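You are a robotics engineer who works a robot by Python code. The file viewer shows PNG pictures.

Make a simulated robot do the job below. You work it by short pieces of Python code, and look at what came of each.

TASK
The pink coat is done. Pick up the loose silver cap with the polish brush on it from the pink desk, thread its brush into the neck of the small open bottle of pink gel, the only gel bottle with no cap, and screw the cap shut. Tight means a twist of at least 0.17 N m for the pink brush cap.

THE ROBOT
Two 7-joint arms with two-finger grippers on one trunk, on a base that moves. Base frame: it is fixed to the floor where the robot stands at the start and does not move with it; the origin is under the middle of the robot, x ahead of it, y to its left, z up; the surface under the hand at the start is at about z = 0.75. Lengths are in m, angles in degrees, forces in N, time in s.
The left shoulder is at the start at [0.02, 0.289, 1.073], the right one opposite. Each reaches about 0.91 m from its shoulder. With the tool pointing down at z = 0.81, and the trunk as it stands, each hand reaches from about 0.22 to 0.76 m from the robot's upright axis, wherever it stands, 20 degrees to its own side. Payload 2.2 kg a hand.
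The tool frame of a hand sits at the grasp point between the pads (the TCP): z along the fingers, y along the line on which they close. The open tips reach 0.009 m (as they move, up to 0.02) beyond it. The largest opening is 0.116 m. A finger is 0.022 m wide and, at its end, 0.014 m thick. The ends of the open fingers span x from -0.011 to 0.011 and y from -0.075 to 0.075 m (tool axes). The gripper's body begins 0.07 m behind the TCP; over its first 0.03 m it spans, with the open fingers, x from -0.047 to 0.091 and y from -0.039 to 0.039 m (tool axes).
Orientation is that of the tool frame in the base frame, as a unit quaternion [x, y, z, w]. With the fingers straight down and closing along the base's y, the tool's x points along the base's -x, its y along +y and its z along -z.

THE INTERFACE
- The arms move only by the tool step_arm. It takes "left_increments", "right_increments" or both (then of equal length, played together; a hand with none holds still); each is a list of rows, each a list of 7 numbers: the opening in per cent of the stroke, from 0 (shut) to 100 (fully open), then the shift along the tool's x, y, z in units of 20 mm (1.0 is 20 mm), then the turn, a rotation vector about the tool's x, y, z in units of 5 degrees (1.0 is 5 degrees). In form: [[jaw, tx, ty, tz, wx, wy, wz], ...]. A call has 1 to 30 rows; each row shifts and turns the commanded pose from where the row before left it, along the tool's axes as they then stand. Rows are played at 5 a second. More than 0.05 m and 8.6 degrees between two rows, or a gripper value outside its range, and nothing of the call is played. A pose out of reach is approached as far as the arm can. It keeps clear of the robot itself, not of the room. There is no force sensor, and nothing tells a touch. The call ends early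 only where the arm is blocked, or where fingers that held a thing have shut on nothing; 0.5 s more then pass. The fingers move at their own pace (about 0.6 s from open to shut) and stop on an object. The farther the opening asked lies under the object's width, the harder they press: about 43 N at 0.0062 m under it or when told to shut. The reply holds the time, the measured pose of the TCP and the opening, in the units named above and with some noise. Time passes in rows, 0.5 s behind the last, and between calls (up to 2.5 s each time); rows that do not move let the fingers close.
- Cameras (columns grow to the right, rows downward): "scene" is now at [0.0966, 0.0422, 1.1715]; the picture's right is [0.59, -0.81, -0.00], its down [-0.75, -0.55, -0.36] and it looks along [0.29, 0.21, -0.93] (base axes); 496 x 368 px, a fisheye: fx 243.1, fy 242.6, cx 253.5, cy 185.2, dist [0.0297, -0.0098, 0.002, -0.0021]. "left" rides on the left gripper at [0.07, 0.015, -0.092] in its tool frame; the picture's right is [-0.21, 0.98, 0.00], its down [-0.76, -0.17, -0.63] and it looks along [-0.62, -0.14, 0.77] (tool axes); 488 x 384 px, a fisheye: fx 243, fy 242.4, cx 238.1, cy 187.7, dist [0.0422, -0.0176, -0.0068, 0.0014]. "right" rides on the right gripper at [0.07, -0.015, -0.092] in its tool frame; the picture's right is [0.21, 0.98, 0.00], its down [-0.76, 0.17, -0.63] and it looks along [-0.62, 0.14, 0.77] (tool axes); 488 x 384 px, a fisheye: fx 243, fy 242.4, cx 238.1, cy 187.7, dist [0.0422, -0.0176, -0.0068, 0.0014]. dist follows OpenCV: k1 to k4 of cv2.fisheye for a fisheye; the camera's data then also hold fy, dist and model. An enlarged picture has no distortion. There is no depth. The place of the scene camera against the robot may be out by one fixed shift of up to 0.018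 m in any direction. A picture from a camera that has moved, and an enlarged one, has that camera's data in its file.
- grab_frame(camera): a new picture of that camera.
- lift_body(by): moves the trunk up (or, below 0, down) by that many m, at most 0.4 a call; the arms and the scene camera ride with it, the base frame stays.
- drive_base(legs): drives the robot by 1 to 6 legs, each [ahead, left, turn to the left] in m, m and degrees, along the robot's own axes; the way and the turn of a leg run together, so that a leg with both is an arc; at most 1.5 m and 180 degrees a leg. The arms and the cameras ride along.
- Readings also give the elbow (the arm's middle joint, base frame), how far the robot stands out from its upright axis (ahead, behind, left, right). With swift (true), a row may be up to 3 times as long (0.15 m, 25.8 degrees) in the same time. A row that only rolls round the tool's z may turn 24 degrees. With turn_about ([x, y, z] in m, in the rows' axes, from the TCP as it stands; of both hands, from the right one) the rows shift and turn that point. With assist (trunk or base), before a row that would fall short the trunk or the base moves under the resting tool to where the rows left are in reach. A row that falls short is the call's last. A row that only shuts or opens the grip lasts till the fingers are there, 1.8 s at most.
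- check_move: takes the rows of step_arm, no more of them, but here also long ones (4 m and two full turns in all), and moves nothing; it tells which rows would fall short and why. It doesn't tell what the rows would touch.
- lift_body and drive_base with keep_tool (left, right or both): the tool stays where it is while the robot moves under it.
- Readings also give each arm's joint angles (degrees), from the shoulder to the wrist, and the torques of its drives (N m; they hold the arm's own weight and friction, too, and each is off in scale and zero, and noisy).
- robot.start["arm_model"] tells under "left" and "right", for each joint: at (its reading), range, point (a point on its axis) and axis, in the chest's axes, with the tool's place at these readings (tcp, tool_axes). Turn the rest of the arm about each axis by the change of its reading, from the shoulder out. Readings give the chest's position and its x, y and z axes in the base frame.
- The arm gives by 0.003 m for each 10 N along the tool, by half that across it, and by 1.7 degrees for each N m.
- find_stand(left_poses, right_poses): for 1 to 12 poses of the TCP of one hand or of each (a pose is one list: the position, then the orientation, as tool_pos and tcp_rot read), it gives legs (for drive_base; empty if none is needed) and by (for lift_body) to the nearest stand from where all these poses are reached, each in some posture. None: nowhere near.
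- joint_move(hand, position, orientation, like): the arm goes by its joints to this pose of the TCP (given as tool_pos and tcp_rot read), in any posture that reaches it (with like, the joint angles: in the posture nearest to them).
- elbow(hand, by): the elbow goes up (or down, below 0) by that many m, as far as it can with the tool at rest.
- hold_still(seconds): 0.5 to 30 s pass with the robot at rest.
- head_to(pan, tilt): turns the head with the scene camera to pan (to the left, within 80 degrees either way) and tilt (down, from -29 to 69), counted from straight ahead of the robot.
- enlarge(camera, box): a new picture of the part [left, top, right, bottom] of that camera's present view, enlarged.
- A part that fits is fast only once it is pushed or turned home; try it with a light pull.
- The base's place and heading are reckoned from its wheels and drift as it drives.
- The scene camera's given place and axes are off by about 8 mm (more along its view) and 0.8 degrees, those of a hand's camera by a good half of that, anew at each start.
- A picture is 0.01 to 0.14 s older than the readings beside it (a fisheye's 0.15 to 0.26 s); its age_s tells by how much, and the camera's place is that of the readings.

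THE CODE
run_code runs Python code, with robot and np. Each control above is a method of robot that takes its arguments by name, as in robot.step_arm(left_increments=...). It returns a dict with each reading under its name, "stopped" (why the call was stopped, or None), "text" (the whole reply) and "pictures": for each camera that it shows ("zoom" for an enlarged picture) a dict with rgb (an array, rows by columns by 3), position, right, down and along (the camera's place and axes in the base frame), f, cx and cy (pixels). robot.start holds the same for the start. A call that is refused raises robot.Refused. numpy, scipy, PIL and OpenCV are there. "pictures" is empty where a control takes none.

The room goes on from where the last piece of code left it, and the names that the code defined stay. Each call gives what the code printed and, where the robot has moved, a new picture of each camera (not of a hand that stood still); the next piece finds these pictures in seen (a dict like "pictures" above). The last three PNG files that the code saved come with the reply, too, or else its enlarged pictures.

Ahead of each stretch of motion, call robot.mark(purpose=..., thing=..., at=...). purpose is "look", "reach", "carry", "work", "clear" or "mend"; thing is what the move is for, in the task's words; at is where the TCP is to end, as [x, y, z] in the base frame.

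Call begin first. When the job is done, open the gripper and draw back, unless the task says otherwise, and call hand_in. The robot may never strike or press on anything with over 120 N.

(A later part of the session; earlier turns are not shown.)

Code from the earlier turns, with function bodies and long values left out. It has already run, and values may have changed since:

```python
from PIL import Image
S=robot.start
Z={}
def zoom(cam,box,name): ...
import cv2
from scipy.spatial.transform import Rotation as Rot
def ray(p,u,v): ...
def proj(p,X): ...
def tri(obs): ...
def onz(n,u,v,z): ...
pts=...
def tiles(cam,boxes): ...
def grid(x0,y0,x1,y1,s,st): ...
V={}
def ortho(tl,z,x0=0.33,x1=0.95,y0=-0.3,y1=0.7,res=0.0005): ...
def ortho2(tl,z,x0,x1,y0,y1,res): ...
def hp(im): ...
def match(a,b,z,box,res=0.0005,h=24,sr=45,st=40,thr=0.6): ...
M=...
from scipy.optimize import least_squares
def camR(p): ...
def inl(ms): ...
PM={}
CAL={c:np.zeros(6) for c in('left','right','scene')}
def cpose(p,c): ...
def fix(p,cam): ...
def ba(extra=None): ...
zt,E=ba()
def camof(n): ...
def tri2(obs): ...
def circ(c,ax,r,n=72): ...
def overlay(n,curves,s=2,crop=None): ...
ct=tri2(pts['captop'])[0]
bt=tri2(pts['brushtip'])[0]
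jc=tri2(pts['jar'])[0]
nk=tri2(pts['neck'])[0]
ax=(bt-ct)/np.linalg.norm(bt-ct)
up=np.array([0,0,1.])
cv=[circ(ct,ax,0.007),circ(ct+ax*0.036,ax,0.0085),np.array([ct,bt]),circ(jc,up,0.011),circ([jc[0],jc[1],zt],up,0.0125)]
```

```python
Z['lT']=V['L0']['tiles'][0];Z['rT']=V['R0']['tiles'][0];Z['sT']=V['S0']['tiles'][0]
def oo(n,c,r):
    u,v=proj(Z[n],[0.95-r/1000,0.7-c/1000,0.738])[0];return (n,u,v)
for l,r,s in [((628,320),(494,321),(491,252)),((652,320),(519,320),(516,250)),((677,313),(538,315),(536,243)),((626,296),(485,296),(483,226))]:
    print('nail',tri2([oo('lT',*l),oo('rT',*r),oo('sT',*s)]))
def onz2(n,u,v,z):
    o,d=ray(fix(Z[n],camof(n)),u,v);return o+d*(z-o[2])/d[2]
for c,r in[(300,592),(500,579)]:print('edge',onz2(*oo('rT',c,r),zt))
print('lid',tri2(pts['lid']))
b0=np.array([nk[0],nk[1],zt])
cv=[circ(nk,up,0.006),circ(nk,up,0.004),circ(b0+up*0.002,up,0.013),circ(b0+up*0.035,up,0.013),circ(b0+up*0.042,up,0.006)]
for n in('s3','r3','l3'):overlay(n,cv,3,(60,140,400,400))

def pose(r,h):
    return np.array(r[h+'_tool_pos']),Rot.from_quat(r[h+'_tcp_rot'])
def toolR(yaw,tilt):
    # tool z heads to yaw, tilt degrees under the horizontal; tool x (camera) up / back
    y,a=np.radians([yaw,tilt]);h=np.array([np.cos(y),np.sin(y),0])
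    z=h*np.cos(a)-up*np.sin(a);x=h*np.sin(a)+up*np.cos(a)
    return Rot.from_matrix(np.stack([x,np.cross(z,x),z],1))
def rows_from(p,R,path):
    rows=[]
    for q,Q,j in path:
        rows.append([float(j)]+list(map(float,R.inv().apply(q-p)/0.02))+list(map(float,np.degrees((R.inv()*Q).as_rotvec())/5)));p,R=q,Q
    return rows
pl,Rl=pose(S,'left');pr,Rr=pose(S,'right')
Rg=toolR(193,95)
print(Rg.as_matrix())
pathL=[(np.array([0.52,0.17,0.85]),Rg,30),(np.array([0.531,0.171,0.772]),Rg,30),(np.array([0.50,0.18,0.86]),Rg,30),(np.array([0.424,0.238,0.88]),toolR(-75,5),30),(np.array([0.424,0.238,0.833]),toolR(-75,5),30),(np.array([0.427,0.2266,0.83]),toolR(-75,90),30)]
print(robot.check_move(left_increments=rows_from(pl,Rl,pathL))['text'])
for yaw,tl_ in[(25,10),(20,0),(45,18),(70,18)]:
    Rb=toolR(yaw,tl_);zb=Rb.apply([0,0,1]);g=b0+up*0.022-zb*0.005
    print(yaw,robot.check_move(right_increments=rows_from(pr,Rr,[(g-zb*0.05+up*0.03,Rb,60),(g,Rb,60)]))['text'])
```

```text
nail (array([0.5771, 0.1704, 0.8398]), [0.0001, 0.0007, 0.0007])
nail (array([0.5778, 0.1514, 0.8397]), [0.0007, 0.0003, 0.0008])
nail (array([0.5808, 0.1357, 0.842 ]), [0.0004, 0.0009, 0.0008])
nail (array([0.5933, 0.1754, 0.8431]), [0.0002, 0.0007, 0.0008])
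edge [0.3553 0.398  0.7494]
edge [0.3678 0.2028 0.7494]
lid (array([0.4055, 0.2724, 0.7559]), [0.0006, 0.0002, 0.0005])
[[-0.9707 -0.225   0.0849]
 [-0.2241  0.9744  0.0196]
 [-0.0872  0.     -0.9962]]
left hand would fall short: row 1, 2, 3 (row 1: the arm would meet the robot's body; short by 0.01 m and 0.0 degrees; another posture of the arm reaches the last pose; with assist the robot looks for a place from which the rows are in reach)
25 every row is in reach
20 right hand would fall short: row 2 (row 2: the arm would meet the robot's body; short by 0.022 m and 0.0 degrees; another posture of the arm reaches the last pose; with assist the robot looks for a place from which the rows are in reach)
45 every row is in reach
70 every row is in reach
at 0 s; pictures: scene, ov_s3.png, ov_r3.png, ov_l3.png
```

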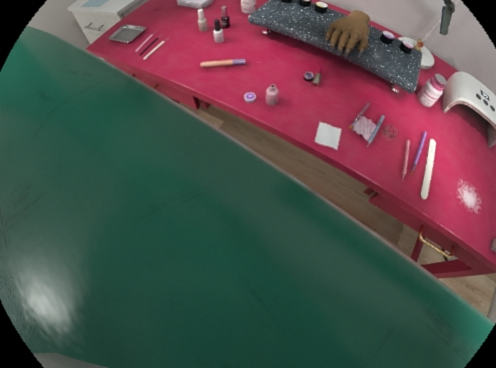

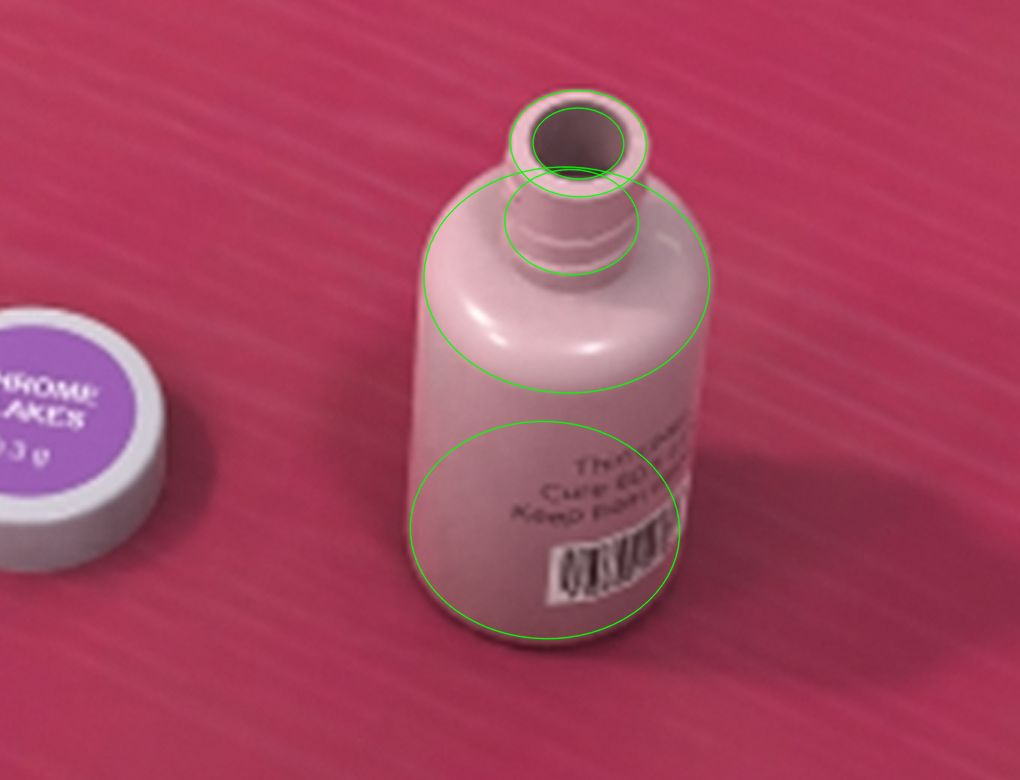

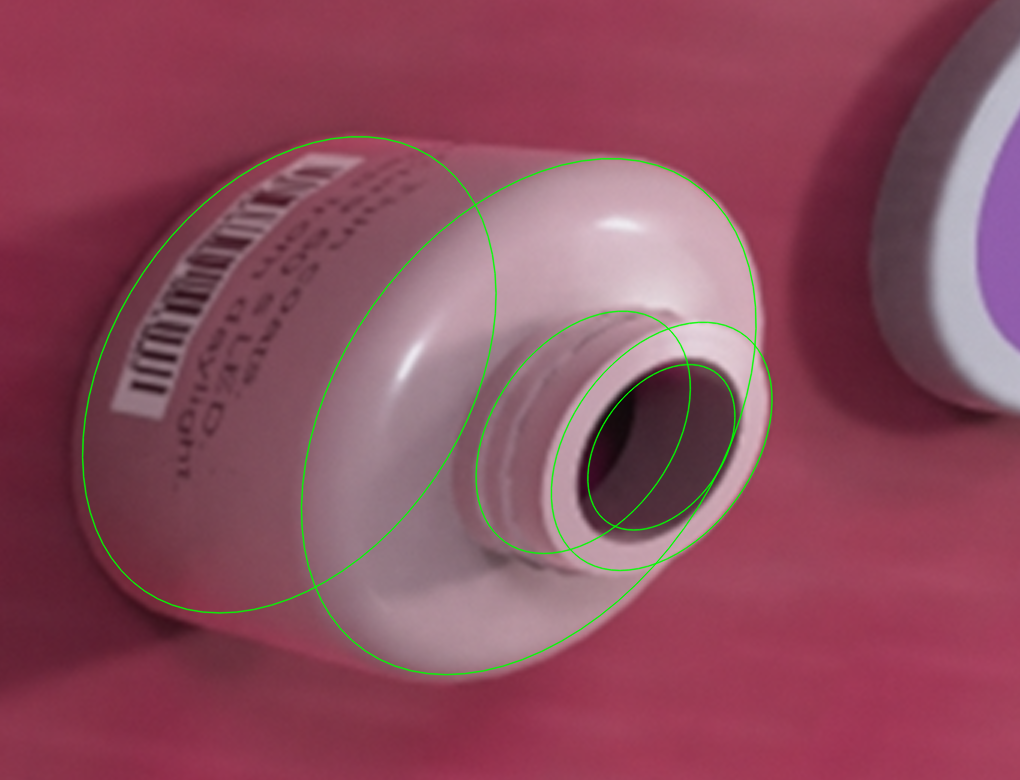

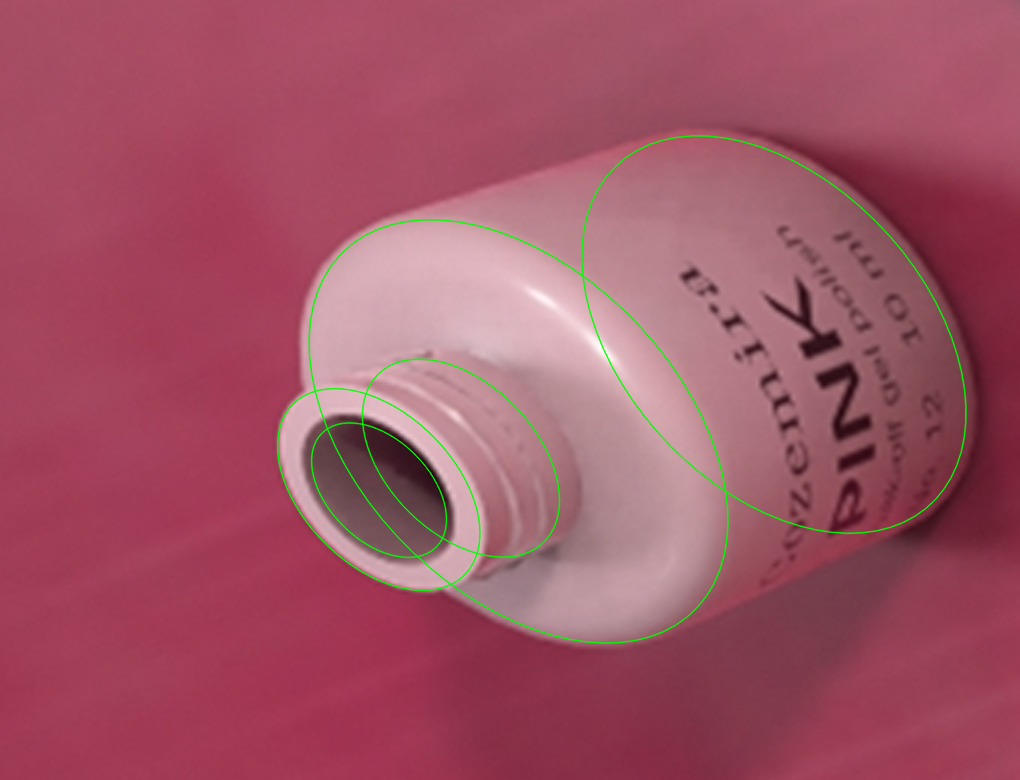

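```python
zoom('left',[0,220,110,330],'l6')
zoom('scene',[420,0,496,76],'s6')
for n in('l6','s6'):
    print(proj(fix(Z[n],camof(n)),pr+Rr.apply([[0,0,0],[0.091,0,-0.07],[-0.047,0,-0.07],[0,0,-0.2]])))
```

```text
l6 (488, 488, 3) {'position': array([0.4074, 0.484 , 1.1547]), 'right': array([ 0.2147,  0.9767, -0.0025]), 'down': array([ 0.7578, -0.1649,  0.6313]), 'along': array([ 0.6161, -0.1375, -0.7755]), 'f': 244.2, 'cx': 523.5, 'cy': -35.9, 'age_s': 0.216}
s6 (496, 496, 3) {'position': array([0.0966, 0.0422, 1.1715]), 'right': array([ 0.5926, -0.8055, -0.0005]), 'down': array([-0.7523, -0.5532, -0.3578]), 'along': array([ 0.288 ,  0.2124, -0.9338]), 'f': 315.8, 'cx': -181.5, 'cy': 677.1, 'age_s': 0.169}
[[   57.3727    60.4538]
 [ -529.0149   109.0914]
 [    6.4533   181.3797]
 [-1341.7363   949.7551]]
[[  110.1394   336.1509]
 [  167.3767   225.9701]
 [  232.8871   146.4581]
 [ 1006.2482 -1103.8027]]
at 0 s; pictures: l6.png, s6.png
```

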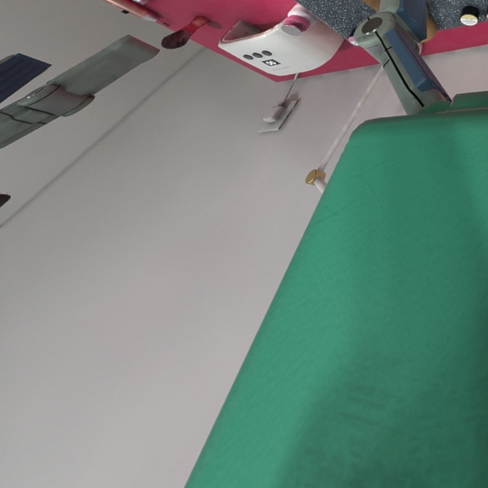

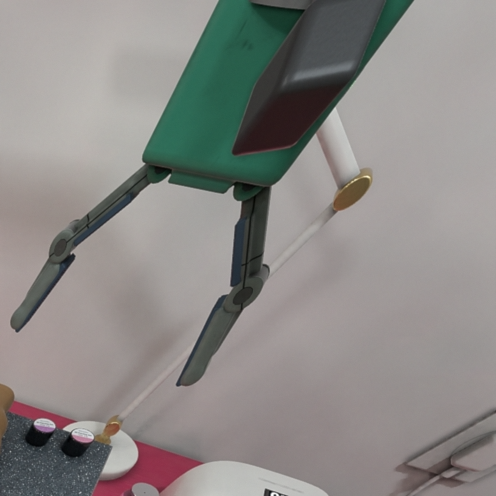

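```python
from scipy.spatial.transform import Slerp
def sl(R0,R1,s):return R0*Rot.from_rotvec((R0.inv()*R1).as_rotvec()*s)
for yaw in(10,15,20,25):
  for tl_ in(3,6,9,12):
    Rb=toolR(yaw,tl_);zb=Rb.apply([0,0,1]);g=b0+up*0.020-zb*0.010
    t=robot.check_move(right_increments=rows_from(pr,Rr,[(np.array([0.45,0.16,0.93]),sl(Rr,Rb,0.6),60),(g+up*0.06,Rb,60),(g,Rb,60)]))['text']
    print(yaw,tl_,t[:130])
```

```text
10 3 right hand would fall short: row 2, 3 (row 2: the arm would meet the robot's body; short by 0.007 m and 4.0 degrees; the last pose
10 6 right hand would fall short: row 2, 3 (row 2: the arm would meet the robot's body; short by 0.005 m and 3.0 degrees; the last pose
10 9 right hand would fall short: row 3 (row 3: the arm would meet the robot's body; short by 0.062 m and 1.0 degrees; the last pose is
10 12 right hand would fall short: row 3 (row 3: the arm would meet the robot's body; short by 0.051 m and 1.0 degrees; the last pose is
15 3 right hand would fall short: row 3 (row 3: the arm would meet the robot's body; short by 0.009 m and 0.0 degrees; another posture 
15 6 every row is in reach
15 9 every row is in reach
15 12 every row is in reach
20 3 every row is in reach
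20 6 every row is in reach
20 9 every row is in reach
20 12 every row is in reach
25 3 every row is in reach
25 6 every row is in reach
25 9 every row is in reach
25 12 every row is in reach
at 0 s; pictures: scene
```

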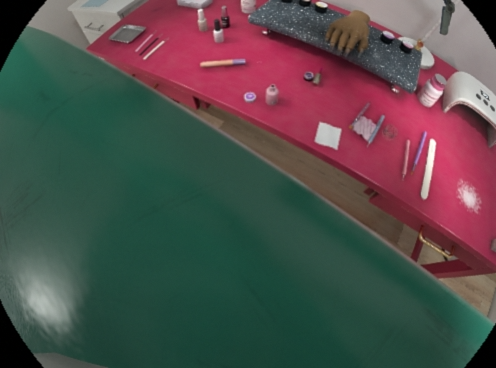

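```python
CMD={'left':[pl,Rl,100.],'right':[pr,Rr,100.]}
def ease(t):
    t=np.clip(t,0,1);return t*t*(3-2*t)
def seg(h,p1,R1,j1,n,t0=0,t1=1,via=None):
    p0,R0,j0=CMD[h];out=[]
    for i in range(1,n+1):
        s=ease((i/n-t0)/(t1-t0))
        p=p0+(p1-p0)*s if via is None else (1-s)**2*p0+2*s*(1-s)*np.array(via)+s*s*p1
        out.append((p,sl(R0,R1,s),j0+(j1-j0)*s))
    return out
def mk(paths):return {h+'_increments':rows_from(CMD[h][0],CMD[h][1],pa) for h,pa in paths.items()}
def chk(**paths):
    kw=mk(paths)
    for k,r in kw.items():
        r=np.array(r);print(k,'max step',np.linalg.norm(r[:,1:4],axis=1).max()*0.02,np.linalg.norm(r[:,4:],axis=1).max()*5)
    t=robot.check_move(**kw)['text'];print(t);return t.startswith('every')
LOG=[]
def go(**paths):
    r=robot.step_arm(**mk(paths));LOG.append(r)
    for h,pa in paths.items():CMD[h]=list(pa[-1])
    print(r['text'])
    for h in CMD:
        p,R=pose(r,h);print(h,'err mm',(p-CMD[h][0])*1000,'deg',np.degrees((R*CMD[h][1].inv()).as_rotvec()))
    return r
Rb=toolR(20,7);zb=Rb.apply([0,0,1]);gB=b0+up*0.021-zb*0.010
Rg=toolR(13,82)
hovR=gB+up*0.06
preL=np.array([0.515,0.178,0.89])
PR=seg('right',hovR,Rb,40,20,0,0.85);PL=seg('left',preL,Rg,24,20,0.25,1)
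chk(left=PL,right=PR)
```

```text
left_increments max step 0.03403007072222877 16.67914338921514
right_increments max step 0.025490394698938434 14.552309007733989
every row is in reach
at 0 s; pictures: scene
```

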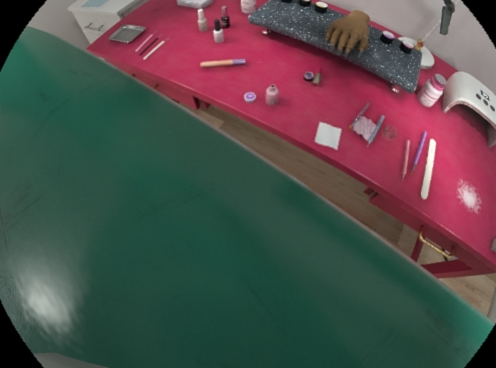

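```python
def ease(t,a=0.22):
    t=float(np.clip(t,0,1));v=1/(1-a)
    if t<a:return v*t*t/(2*a)
    if t>1-a:return 1-v*(1-t)**2/(2*a)
    return v*(t-a/2)
Rg=toolR(193,98);print(Rg.as_matrix())
PR=seg('right',hovR,Rb,40,26,0,1);PL=seg('left',preL,Rg,24,26,0.42,1)
chk(left=PL,right=PR)
def hull(p,R,h):
    s=1 if h=='left' else -1
    P=[[x,y,z] for x in(-0.047,0,0.03) for y in(-0.04,0,0.04) for z in np.arange(-0.25,-0.069,0.03)]
    P+=[[x,y+0.015*s,z] for x in(0.06,0.11) for y in(-0.025,0.025) for z in(-0.07,-0.1,-0.13)]
    P+=[[0,y,z] for y in(-0.06,0,0.06) for z in(-0.04,0.015)]
    return p+R.apply(P)
from scipy.spatial.distance import cdist
for a,b in zip(PL[::2]+PL[-1:],PR[::2]+PR[-1:]):
    A=hull(a[0],a[1],'left');B=hull(b[0],b[1],'right')
    print(round(cdist(A,B).min(),3),B.min(0),B.max(0),b[0]+b[1].apply([0,0,-0.207]))
```

```text
[[-0.9649 -0.225   0.1356]
 [-0.2228  0.9744  0.0313]
 [-0.1392  0.     -0.9903]]
left_increments max step 0.02897415530963181 1.3026839852610919
right_increments max step 0.01426157457897582 8.141844905161156
every row is in reach
0.298 [ 0.4031 -0.0055  1.0296] [0.5614 0.1148 1.2953] [0.5139 0.0534 1.252 ]
0.292 [ 0.3978 -0.002   1.0184] [0.5631 0.1213 1.2903] [0.5124 0.0456 1.244 ]
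0.281 [ 0.388  -0.0273  0.9964] [0.5618 0.1325 1.2772] [0.5062 0.0301 1.2255]
0.272 [ 0.3755 -0.0583  0.9674] [0.5526 0.1443 1.2519] [0.4908 0.0102 1.1937]
0.266 [ 0.3622 -0.0797  0.9401] [0.5402 0.1521 1.2182] [ 0.4673 -0.0053  1.1552]
0.265 [ 0.3495 -0.0878  0.9159] [0.5225 0.1564 1.1774] [ 0.4371 -0.0134  1.1118]
0.246 [ 0.3377 -0.0806  0.895 ] [0.5188 0.1629 1.1311] [ 0.4018 -0.012   1.0655]
0.201 [ 0.3009 -0.0682  0.8774] [0.5126 0.1794 1.0814] [ 0.3635 -0.      1.0182]
0.154 [ 0.2621 -0.0506  0.8627] [0.5028 0.207  1.0369] [0.3246 0.023  0.972 ]
0.092 [ 0.227  -0.0166  0.8372] [0.4896 0.2365 1.0115] [0.2874 0.0566 0.9289]
0.049 [0.1949 0.0312 0.814 ] [0.4735 0.2616 0.9859] [0.2548 0.0983 0.8915]
0.029 [0.1748 0.073  0.8002] [0.4604 0.277  0.9672] [0.2348 0.1325 0.8684]
0.021 [0.1667 0.0958 0.7942] [0.4535 0.2838 0.9578] [0.226  0.1506 0.8581]
0.023 [0.1658 0.0987 0.7935] [0.4526 0.2846 0.9567] [0.225  0.1529 0.8569]
at 0 s; pictures: scene
```

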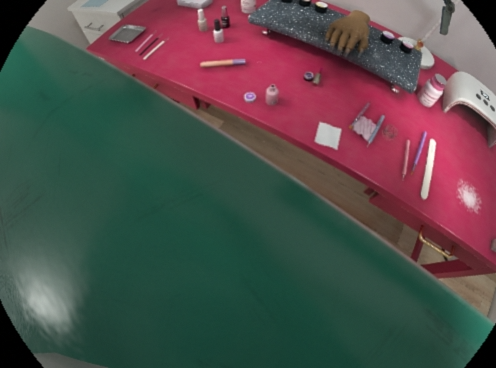

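```python
preL=np.array([0.52,0.195,0.915])
PL=seg('left',preL,Rg,24,26,0.42,1)
print(min(cdist(hull(a[0],a[1],'left'),hull(b[0],b[1],'right')).min() for a,b in zip(PL,PR)))
if chk(left=PL,right=PR):
    robot.mark(purpose='reach',thing='small open bottle of pink gel (right hand) and loose silver cap (left hand)',at=gB.tolist())
    r=go(left=PL,right=PR)
```

```text
0.035414064388425134
left_increments max step 0.026743418134310616 1.3026839852610919
right_increments max step 0.01426157457897582 8.141844905161156
every row is in reach
time: 6.5
left_tool_pos: [0.5185, 0.1918, 0.9192]
left_tcp_rot: [-0.111, 0.991, 0.007, 0.072]
left_grip_width: 0.0273
left_joint angles: [147.6, -14.4, 4.3, 104.1, 11.0, -34.6, 16.3]
left_joint torques: [16.37, 4.57, -1.19, -5.44, 0.09, -0.05, 0.14]
left_elbow: [0.2345, 0.1971, 1.3534]
right_tool_pos: [0.4156, 0.2234, 0.8343]
right_tcp_rot: [0.737, 0.13, 0.653, -0.115]
right_grip_width: 0.0461
right_joint angles: [45.6, -12.3, 88.3, 93.1, -35.3, 83.5, 79.6]
right_joint torques: [15.65, -9.81, 5.32, 4.15, -1.53, -0.13, 0.39]
right_elbow: [0.2681, -0.1799, 0.8274]
left joints allow a turn about the tool's z of: [250.0, -10.0]
right joints allow a turn about the tool's z of: [20.0, -140.0]
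trunk travel left (down, up): [-0.216, 0.274]
robot x, y, heading: [-0.0005, 0.0031, -0.1]
stands out: [0.556, 0.274, 0.36, 0.355]
chest position: [0.0035, 0.0014, 1.0716]
chest axes: [[1.0, 0.0, -0.0036], [0.0, 1.0, -0.0014], [0.0036, 0.0014, 1.0]]
head pan, tilt: [36.3, 68.8]
left err mm [-1.5 -3.2  4.2] deg [-0.0516 -0.3169 -0.2266]
right err mm [-2.4639  0.2397  2.6629] deg [ 0.0131 -0.0812 -0.0066]
at 6 s; pictures: scene, right, left
```

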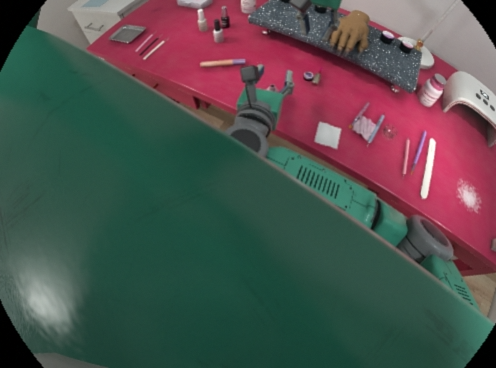

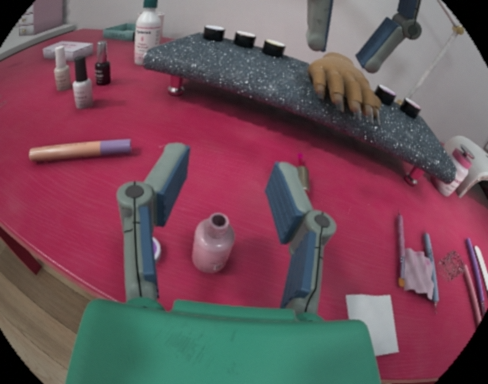

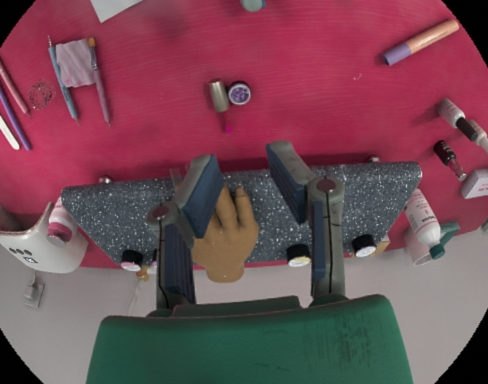

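```python
g=robot.grab_frame(camera='left');print(g['text'],g.keys())
CAMT={'left':np.array([0.07,0.015,-0.092]),'right':np.array([0.07,-0.015,-0.092])}
V['L1']=dict(cam='left',tiles=tiles('left',grid(30,0,470,170,80,72)))
V['R1']=dict(cam='right',tiles=tiles('right',grid(30,100,470,330,80,72)))
V['S1']=dict(cam='scene',tiles=tiles('scene',grid(120,0,496,224,80,72)))
for k in('L1','R1','S1'):print(k,V[k]['tiles'][0]['position'],V[k]['tiles'][-1]['position'],V[k]['tiles'][0]['along'],V[k]['tiles'][-1]['along'],seen[V[k]['cam']]['position'],r['pictures'].get(V[k]['cam'],{}).get('position'))
for h in CAMT:
    p,R=pose(r,h);print(h,p+R.apply(CAMT[h]))
for a,b in [('L1','L0'),('L1','R0'),('L1','S1'),('R1','L1'),('R1','R0'),('R1','S1'),('S0','S1')]:
    ms=match(a,b,0.75,(0.33,0.72,-0.3,0.7),st=24);PM[a,b]=inl(ms);print(a,b,len(ms),len(PM[a,b]))
zt,E=ba()
for k,o in pts.items():print(k,tri2(o))
```

```text
taken dict_keys(['stopped', 'text', 'taken', 'pictures'])
L1 [0.4341 0.1894 0.9983] [0.4341 0.1894 0.9983] [ 0.735   0.027  -0.6776] [ 0.735   0.027  -0.6776] [0.4341 0.1894 0.9983] None
R1 [0.333  0.2103 0.9152] [0.333  0.2103 0.9152] [ 0.6992  0.1126 -0.706 ] [ 0.6992  0.1126 -0.706 ] [0.333  0.2103 0.9152] None
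S1 [0.0959 0.041  1.1714] [0.0959 0.041  1.1714] [ 0.2885  0.2134 -0.9334] [ 0.2885  0.2134 -0.9334] [0.0959 0.041  1.1714] None
left [0.4346 0.1883 1.0001]
right [0.3326 0.2092 0.9149]
L1 L0 200 70
L1 R0 244 89
L1 S1 201 62
R1 L1 117 32
R1 R0 84 12
R1 S1 220 70
S0 S1 670 613
left [ 0.0323 -0.0205  0.0301] [-1.6716 -1.15    5.2352] sd [0.0471 0.0594 0.0589] [0.4682 0.392  2.2985]
right [0.3817 0.1783 0.2386] [ 4.9867 -3.4775  3.3108] sd [0.0534 0.0452 0.0617] [0.2728 0.2768 2.3597]
scene [-0.2958 -0.8402 -0.1441] [14.0264 -6.8888 -8.4703] sd [0.0445 0.0481 0.0668] [0.9642 1.0038 2.3963]
L0 [-0.0362  0.0434 -0.01  ] [-0.3132 -0.1039  0.2339]
L1 [ 0.0373 -0.0441  0.0109] [ 0.2906  0.0921 -0.187 ]
R0 [0.0738 0.0374 0.0453] [ 0.0335  0.0006 -0.5341]
R1 [-0.0591 -0.0317 -0.0374] [ 0.0049 -0.0307  0.6106]
S0 [ 0.0016 -0.0052 -0.0042] [0.0199 0.009  0.0174]
S1 [-0.0045 -0.0017  0.0028] [-0.0095 -0.0148 -0.0244]
zt 0.7438885827473976 0.001526177305133182 rms 0.7634262649472343
neck (array([0.4276, 0.2265, 0.7952]), [0.0001, 0.0006, 0.0007])
jar (array([0.5505, 0.1977, 0.7563]), [0.0003, 0.0006, 0.0006])
brushtip (array([0.6017, 0.1866, 0.7538]), [0.0001, 0.0004, 0.0005])
lid (array([0.4056, 0.2725, 0.7501]), [0.0005, 0.0006, 0.0009])
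brushroot (array([0.591 , 0.1843, 0.7539]), [0.0002, 0.0008, 0.0009])
captop (array([0.5364, 0.1716, 0.7505]), [0.0002, 0.0008, 0.0007])
at 6 s; pictures: 155_zoom.png, 156_zoom.png, 157_zoom.png
```

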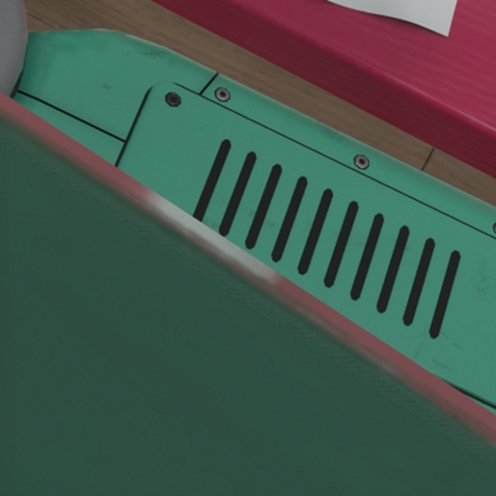

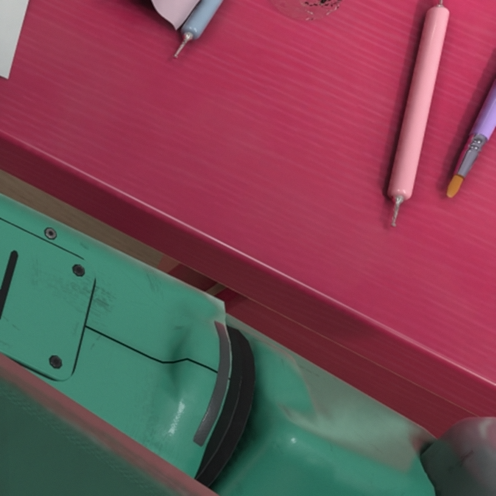

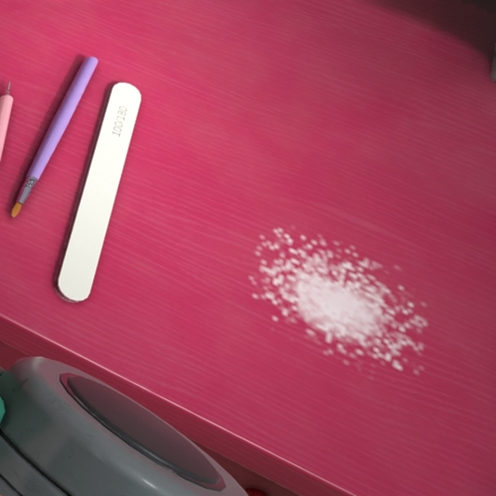

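```python
RC={}
for h in('left','right'):
    p0,R0=pose(S,h);pc=S['pictures'][h]
    print(h,R0.inv().apply(pc['position']-p0),R0.inv().as_matrix()@camR(pc))
    p1,R1=pose(r,h);pc=V[h[0].upper()+'1']['tiles'][0]
    print(h,R1.inv().apply(pc['position']-p1),R1.inv().as_matrix()@camR(pc))
zoom('left',[170,110,320,260],'lf1')
zoom('right',[295,0,405,110],'rlf1')
zoom('scene',[275,0,345,70],'slf1')
```

```text
left [ 0.0697  0.014  -0.0927] [[-0.2147 -0.7565 -0.6177]
 [ 0.9767 -0.1662 -0.1359]
 [ 0.0002 -0.6325  0.7746]]
left [ 0.0706  0.0162 -0.0903] [[-0.2132 -0.7572 -0.6174]
 [ 0.977  -0.1652 -0.1348]
 [ 0.0001 -0.6319  0.7751]]
right [ 0.0698 -0.0151 -0.0918] [[ 0.2134 -0.7551 -0.6198]
 [ 0.977   0.1651  0.1352]
 [ 0.0002 -0.6344  0.773 ]]
right [ 0.0704 -0.0159 -0.0912] [[ 0.2131 -0.7575 -0.6171]
 [ 0.977   0.1665  0.1331]
 [ 0.0019 -0.6313  0.7756]]
lf1 (488, 488, 3) {'position': array([0.4341, 0.1894, 0.9983]), 'right': array([-0.0103,  0.9995,  0.0286]), 'down': array([ 0.678 , -0.0141,  0.7349]), 'along': array([ 0.735 ,  0.027 , -0.6776]), 'f': 739.2, 'cx': 220.1, 'cy': 253.1, 'age_s': 0.197}
rlf1 (488, 488, 3) {'position': array([0.333 , 0.2103, 0.9152]), 'right': array([ 0.36  , -0.9086,  0.2116]), 'down': array([-0.6177, -0.402 , -0.6759]), 'along': array([ 0.6992,  0.1126, -0.706 ]), 'f': 560.7, 'cx': -125.1, 'cy': 676.4, 'age_s': 0.234}
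slf1 (496, 496, 3) {'position': array([0.0959, 0.041 , 1.1714]), 'right': array([ 0.5926, -0.8055, -0.001 ]), 'down': array([-0.7521, -0.5528, -0.3588]), 'along': array([ 0.2885,  0.2134, -0.9334]), 'f': 1024.6, 'cx': -52.4, 'cy': 1020.4, 'age_s': 0.183}
at 6 s; pictures: lf1.png, rlf1.png, slf1.png
```

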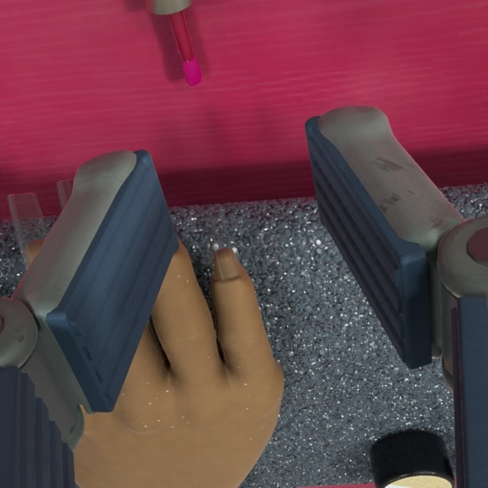

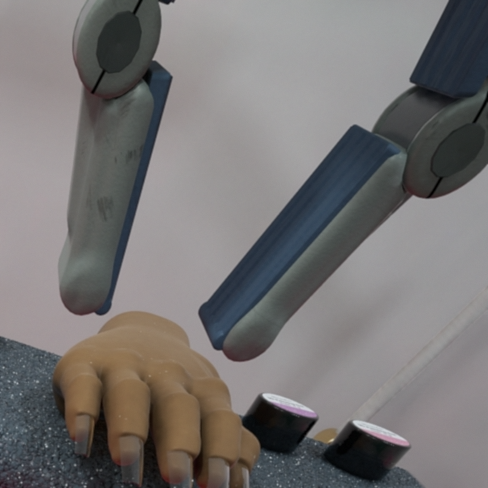

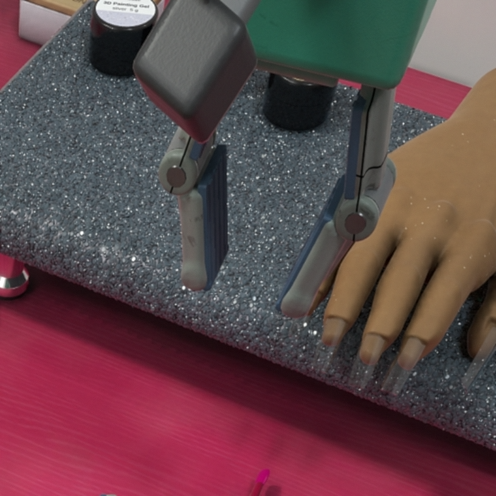

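```python
def RCm(h):
    s=1 if h=='left' else -1
    m=np.array([[-0.2134*s,-0.7566,-0.618],[0.977,-0.1653*s,-0.135*s],[0,-0.6325,0.7745]]);u,_,vt=np.linalg.svd(m);return u@vt
def tcp_of(p,h):
    R=Rot.from_matrix(camR(p)@RCm(h).T);return p['position']-R.apply(CAMT[h]),R
def now(h):return tcp_of(robot.grab_frame(camera=h)['pictures'][h],h)
pL,RL=now('left');pR,RR=now('right');print(pL,pL-CMD['left'][0],pR,pR-CMD['right'][0])
zoom('left',[135,110,355,330],'lf2')
zoom('right',[110,120,350,360],'rf3')
zoom('scene',[225,50,305,130],'srf1')
for k,o in {'tip+y':[('slf1',208,288),('rlf1',103,314),('lf1',308,120)],'tip-y':[('slf1',281,309),('rlf1',216,349),('lf1',146,151)],
 'tip-y-x':[('rlf1',200,308),('lf1',179,243)],'base-y+x':[('rlf1',398,146),('lf1',63,311)],'base-y-x':[('rlf1',355,125),('lf1',112,411)],
 'disc+y':[('slf1',176,177),('rlf1',119,40)],'disc-y':[('slf1',355,223),('rlf1',459,150)]}.items():
    X,e=tri2(o);print(k,RL.inv().apply(X-pL),e)
```

```text
[0.5179 0.1929 0.9173] [-0.0021 -0.0021  0.0023] [0.4161 0.2248 0.8347] [-0.002   0.0016  0.0031]
lf2 (488, 488, 3) {'position': array([0.4341, 0.1894, 0.9983]), 'right': array([-0.0103,  0.9995,  0.0286]), 'down': array([ 0.678 , -0.0141,  0.7349]), 'along': array([ 0.735 ,  0.027 , -0.6776]), 'f': 446.6, 'cx': 226.1, 'cy': 163.7, 'age_s': 0.197}
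rf3 (488, 488, 3) {'position': array([0.333 , 0.2103, 0.9152]), 'right': array([ 0.36  , -0.9086,  0.2116]), 'down': array([-0.6177, -0.402 , -0.6759]), 'along': array([ 0.6992,  0.1126, -0.706 ]), 'f': 375.4, 'cx': 264.0, 'cy': 124.5, 'age_s': 0.234}
srf1 (496, 496, 3) {'position': array([0.0959, 0.041 , 1.1714]), 'right': array([ 0.5926, -0.8055, -0.001 ]), 'down': array([-0.7521, -0.5528, -0.3588]), 'along': array([ 0.2885,  0.2134, -0.9334]), 'f': 1253.2, 'cx': 180.3, 'cy': 785.6, 'age_s': 0.183}
tip+y [0.0036 0.0147 0.0252] [0.0005, 0.0003, 0.0006]
tip-y [ 0.003  -0.0156  0.026 ] [0.0007, 0.0002, 0.0009]
tip-y-x [-0.0163 -0.0136  0.0236] [0.0001, 0.0001]
base-y+x [ 0.0055 -0.023  -0.0151] [0.0006, 0.0006]
base-y-x [-0.0163 -0.0227 -0.0151] [0.0002, 0.0002]
disc+y [ 0.0059  0.0345 -0.0171] [0.0003, 0.0003]
disc-y [ 0.0058 -0.0345 -0.017 ] [0.0001, 0.0001]
at 6 s; pictures: lf2.png, rf3.png, srf1.png
```

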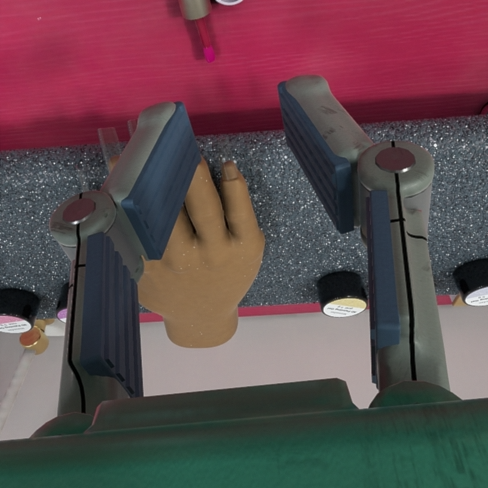

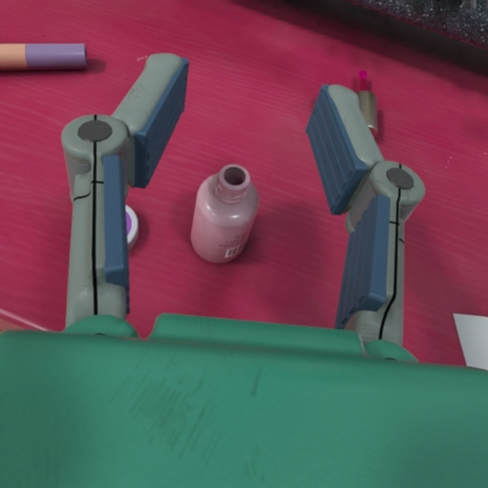

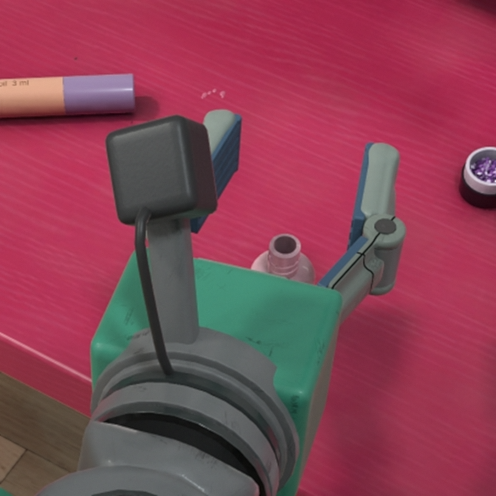

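```python
pR0,RR0=tcp_of(S['pictures']['right'],'right')
def triC(obs,C):
    A=np.zeros((3,3));b=np.zeros(3);L=[]
    for n,u,v in obs:
        p=Z[n];o,R=cpose(p,C[camof(n)]);d=R@np.array([(u-p['cx'])/p['f'],(v-p['cy'])/p['f'],1]);d/=np.linalg.norm(d)
        M_=np.eye(3)-np.outer(d,d);A+=M_;b+=M_@o;L.append((o,M_))
    X=np.linalg.solve(A,b);return X,np.concatenate([M_@(X-o) for o,M_ in L])
FP={'Ld+':((pL,RL),[('slf1',176,177),('rlf1',119,40),('lf2',395,160)]),
'Ld-':((pL,RL),[('slf1',355,223),('rlf1',459,150),('lf2',79,210)]),
'Lb+':((pL,RL),[('rlf1',398,146),('lf1',63,311)]),'Lb-':((pL,RL),[('rlf1',355,125),('lf1',112,411)]),
'Rd+':((pR,RR),[('srf1',385,226),('rf3',399,177)]),
'R0d+':((pR0,RR0),[('s6',60,245),('rf2',285,283)]),'R0d-':((pR0,RR0),[('s6',246,295),('rf1',181,268)]),
'R0t+':((pR0,RR0),[('s6',19,332),('rf2',178,62)]),'R0t-':((pR0,RR0),[('s6',177,385),('rf1',324,74)]),
'Lt+':((pL,RL),[('slf1',208,288),('rlf1',103,314),('lf1',308,120)]),'Lt-':((pL,RL),[('slf1',281,309),('rlf1',216,349),('lf1',146,151)]),'Lt--':((pL,RL),[('rlf1',200,308),('lf1',179,243)])}
def extra(C,show=False):
    T={};r_=[]
    for k,((p,R),o) in FP.items():
        X,e=triC(o,C);T[k]=R.inv().apply(X-p);r_+=list(e/(0.0004 if 'd' in k else 0.001))
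        if show:print(k,T[k],np.abs(e).max().round(4))
    r_+=[(T['Ld+'][1]+T['Ld-'][1])/0.0003,(T['Lb+'][0]+T['Lb-'][0])/0.0003,(T['R0d+'][1]+T['R0d-'][1])/0.0006,(T['Rd+'][0]-T['Ld+'][0])/0.0005,(T['R0d+'][0]-T['Ld+'][0])/0.0007,(T['R0d-'][0]-T['Ld+'][0])/0.0007]
    return np.array(r_)
zt,E=ba(extra);extra(CAL,True)
for k,o in pts.items():print(k,tri2(o))
zoom('left',[195,72,260,137],'l7')
zoom('right',[180,205,250,275],'r7')
```

```text
left [ 0.0407 -0.0687  0.0839] [-2.6394 -0.7024 -3.0003] sd [0.0461 0.0568 0.0552] [0.2739 0.265  0.8043]
right [0.3506 0.1846 0.3133] [ 4.9024 -3.5066 -5.588 ] sd [0.0535 0.0413 0.0559] [0.227  0.2297 0.7209]
scene [-0.3031 -0.8453 -0.0635] [ 10.9599  -3.6823 -16.685 ] sd [0.0345 0.0395 0.0562] [0.5078 0.5087 0.9213]
L0 [-0.0362  0.0466 -0.0086] [-0.4986 -0.2733  0.1898]
L1 [ 0.028  -0.0454  0.0069] [ 0.5345  0.4301 -0.1319]
R0 [ 0.1085 -0.0089  0.028 ] [-0.066  -0.3306 -0.3214]
R1 [-0.0432  0.0061 -0.0623] [-0.0245 -0.113   1.2598]
S0 [ 0.0118  0.02   -0.021 ] [ 0.0084 -0.0088 -0.0877]
S1 [ 0.0059  0.0236 -0.0141] [-0.0227 -0.0355 -0.1316]
zt 0.749244210968591 0.0005855203863273464 rms 0.7633071613896588
Ld+ [ 0.0109  0.0345 -0.024 ] 0.0006
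Ld- [ 0.0111 -0.0343 -0.0238] 0.0002
Lb+ [ 0.0108 -0.0228 -0.0221] 0.0005
Lb- [-0.0109 -0.0225 -0.022 ] 0.0001
Rd+ [ 0.0107  0.0412 -0.023 ] 0.0
R0d+ [ 0.0111  0.0615 -0.0366] 0.0004
R0d- [ 0.0103 -0.0605 -0.0355] 0.0005
R0t+ [0.0099 0.0655 0.0094] 0.0005
R0t- [ 0.0094 -0.0645  0.0107] 0.0004
Lt+ [0.0087 0.0148 0.0183] 0.0006
Lt- [ 0.0082 -0.0155  0.0191] 0.0007
Lt-- [-0.0111 -0.0135  0.0167] 0.0001
neck (array([0.4222, 0.2259, 0.8007]), [0.0002, 0.0008, 0.0006])
jar (array([0.5455, 0.1969, 0.7617]), [0.0002, 0.0007, 0.0006])
brushtip (array([0.5968, 0.1857, 0.7591]), [0.0003, 0.0007, 0.0004])
lid (array([0.4002, 0.2722, 0.7556]), [0.0003, 0.0006, 0.0008])
brushroot (array([0.5861, 0.1834, 0.7593]), [0.0003, 0.0011, 0.0009])
captop (array([0.5313, 0.1707, 0.7559]), [0.0004, 0.001, 0.0007])
l7 (488, 488, 3) {'position': array([0.4341, 0.1894, 0.9983]), 'right': array([-0.0103,  0.9995,  0.0286]), 'down': array([ 0.678 , -0.0141,  0.7349]), 'along': array([ 0.735 ,  0.027 , -0.6776]), 'f': 1595.3, 'cx': 319.7, 'cy': 825.7, 'age_s': 0.197}
r7 (488, 488, 3) {'position': array([0.333 , 0.2103, 0.9152]), 'right': array([ 0.36  , -0.9086,  0.2116]), 'down': array([-0.6177, -0.402 , -0.6759]), 'along': array([ 0.6992,  0.1126, -0.706 ]), 'f': 1573.6, 'cx': 403.0, 'cy': -112.7, 'age_s': 0.234}
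at 6 s; pictures: l7.png, r7.png
```

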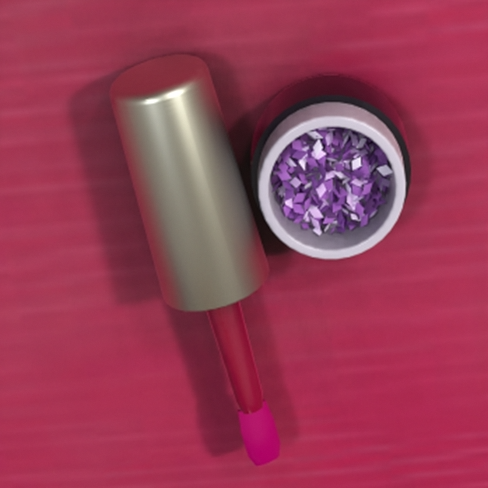

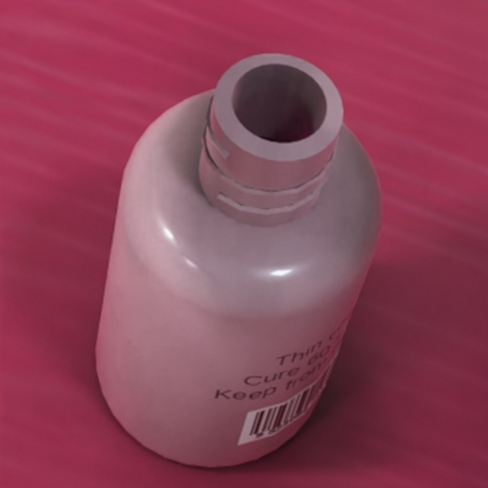

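```python
nk=tri2(pts['neck'])[0];jc=tri2(pts['jar'])[0];ct=tri2(pts['captop'])[0];bt=tri2(pts['brushtip'])[0]
nkR=onz2('r7',279,106,nk[2]);jcL=onz2('l7',327,187,jc[2]);btL=onz2('l7',266,461,bt[2])
print(nk,nkR,jc,jcL,bt,btL)
ctL=ct+(jcL-jc);ctL[2]=zt+0.0075
ax=(btL-ctL)/np.linalg.norm(btL-ctL);print(ctL,ax,np.degrees(np.arctan2(ax[1],ax[0])))
overlay('l7',[circ(ctL,ax,0.0065),circ(ctL+ax*0.0012,ax,0.0076),circ(ctL+ax*0.0325,ax,0.0087),np.array([ctL,btL]),circ(jcL,up,0.011),circ([jcL[0],jcL[1],zt],up,0.012)],2)
b0=np.array([nkR[0],nkR[1],zt])
overlay('r7',[circ(nkR,up,0.0062),circ(nkR,up,0.0044),circ(b0+up*0.002,up,0.0133),circ(b0+up*0.035,up,0.0133),circ(b0+up*0.04,up,0.0062)],2)
offL=pL-CMD['left'][0];offR=pR-CMD['right'][0]
gB=b0+up*0.021-zb*0.008
Rg=toolR(193,96);axh=np.array([np.cos(np.radians(13)),np.sin(np.radians(13)),0])
corner=np.array([ctL[0],ctL[1],zt+0.0035])+axh*0.0072
gC=corner-Rg.apply([-0.011,0,0.0195]);print(gB,gC)
PR=seg('right',gB-offR,Rb,36,9);PL=seg('left',gC+up*0.022-axh*0.002-offL,Rg,21,9)
print(min(cdist(hull(a[0],a[1],'left'),hull(b[0],b[1],'right')).min() for a,b in zip(PL,PR)))
chk(left=PL,right=PR)
```

```text
[0.4222 0.2259 0.8007] [0.4216 0.2259 0.8007] [0.5455 0.1969 0.7617] [0.5448 0.1956 0.7617] [0.5968 0.1857 0.7591] [0.5961 0.1855 0.7591]
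[0.5306 0.1695 0.7567] [0.9708 0.2374 0.0356] 13.74080331042568
[0.4141 0.2232 0.7712] [0.525  0.1682 0.771 ]
0.029956197194180932
left_increments max step 0.0180858111959929 0.28490028490028513
right_increments max step 0.009053018970835325 1.934655884197086e-14
every row is in reach
at 6 s; pictures: scene, ov_l7.png, ov_r7.png
```

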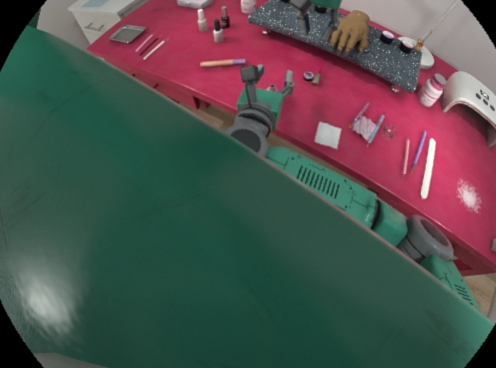

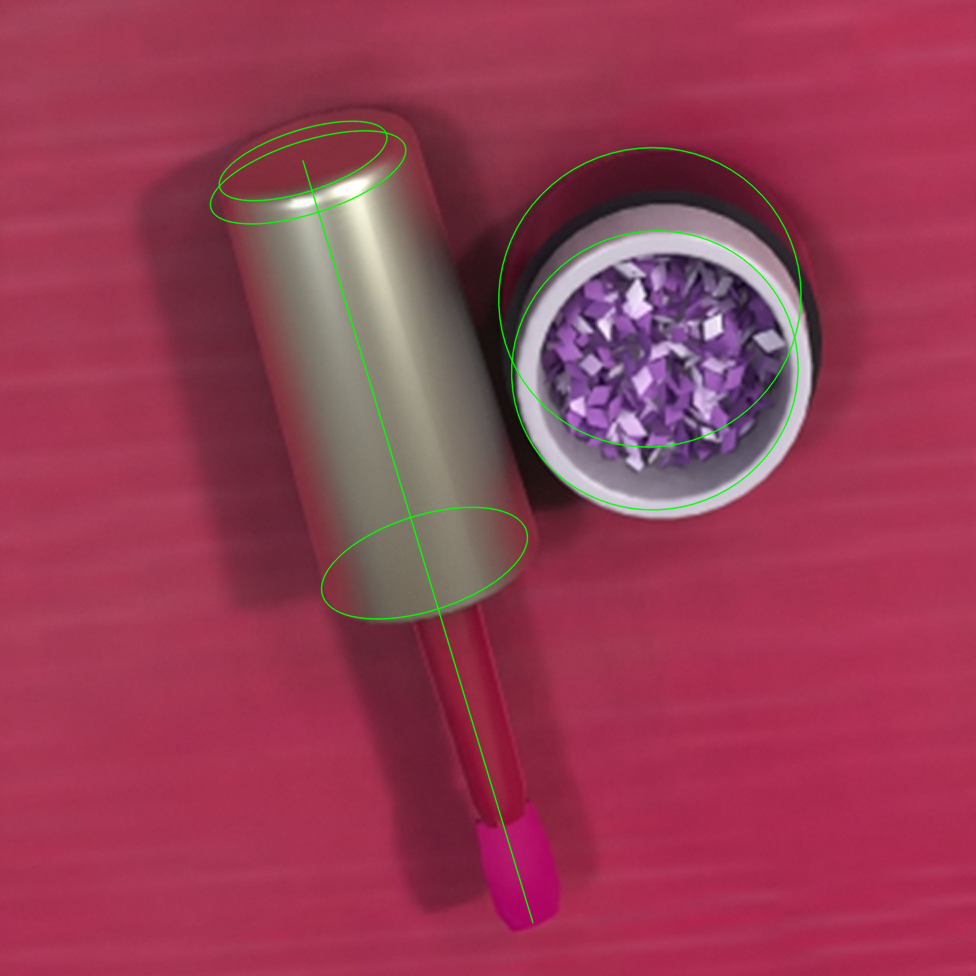

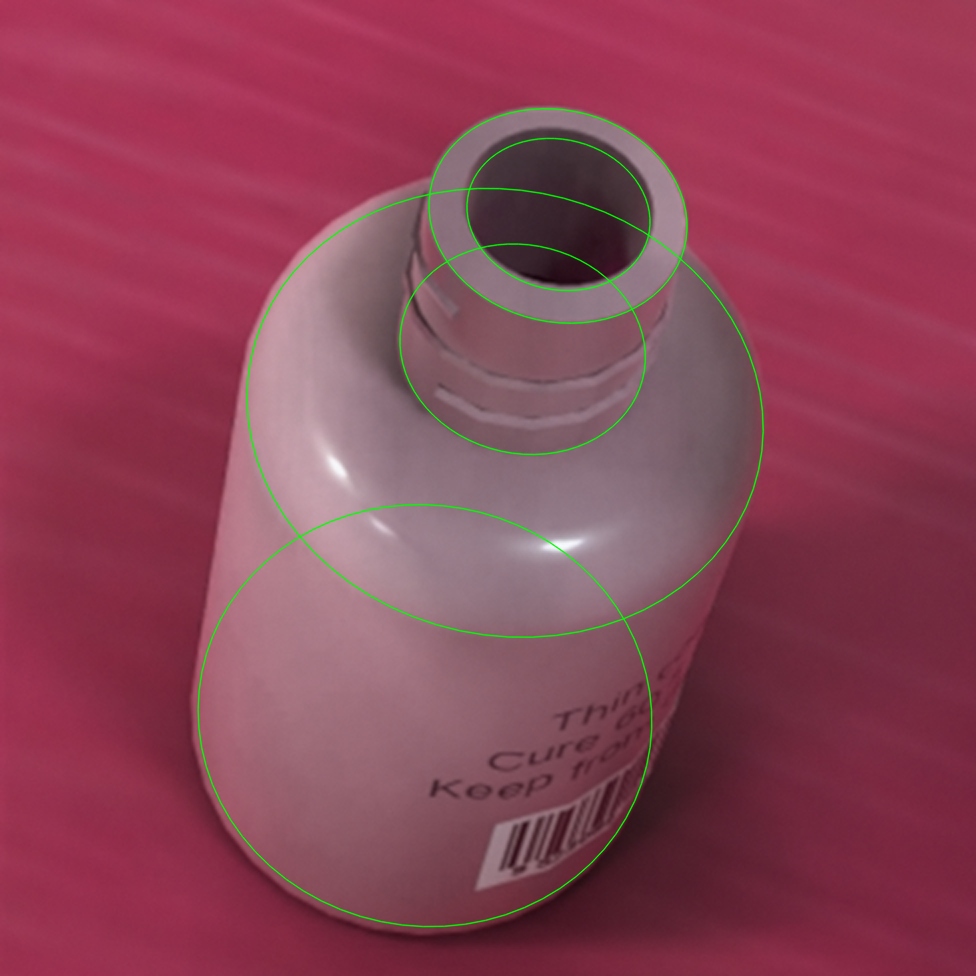

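```python
robot.mark(purpose='reach',thing='loose silver cap (left hand) and bottle of pink gel (right hand)',at=gC.tolist())
r=go(left=PL,right=PR)
```

```text
time: 8.7
left_tool_pos: [0.5257, 0.1675, 0.7933]
left_tcp_rot: [-0.111, 0.992, 0.006, 0.056]
left_grip_width: 0.0245
left_joint angles: [130.9, -17.0, 4.7, 99.6, 10.3, -24.0, 20.0]
left_joint torques: [19.12, 5.13, -1.02, -3.39, -0.02, 0.16, 0.05]
left_elbow: [0.3047, 0.182, 1.2771]
right_tool_pos: [0.4143, 0.2223, 0.7705]
right_tcp_rot: [0.736, 0.131, 0.654, -0.115]
right_grip_width: 0.0399
right_joint angles: [42.3, -11.6, 83.7, 86.0, -39.7, 80.0, 87.3]
right_joint torques: [13.89, -11.32, 5.41, 4.57, -1.54, 0.08, 0.44]
right_elbow: [0.2514, -0.1857, 0.8134]
left joints allow a turn about the tool's z of: [250.0, -10.0]
right joints allow a turn about the tool's z of: [30.0, -130.0]
trunk travel left (down, up): [-0.216, 0.274]
robot x, y, heading: [-0.0005, 0.0031, -0.1]
stands out: [0.565, 0.274, 0.361, 0.355]
chest position: [0.0046, 0.0009, 1.0721]
chest axes: [[1.0, 0.0, -0.0038], [0.0, 1.0, -0.0012], [0.0038, 0.0012, 1.0]]
head pan, tilt: [36.3, 68.8]
left err mm [ 0.5626 -2.3339  2.6371] deg [ 0.0728 -0.4538 -0.2325]
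right err mm [-1.825   0.6965  2.3665] deg [-0.0336 -0.2536  0.0796]
at 9 s; pictures: scene, right, left
```

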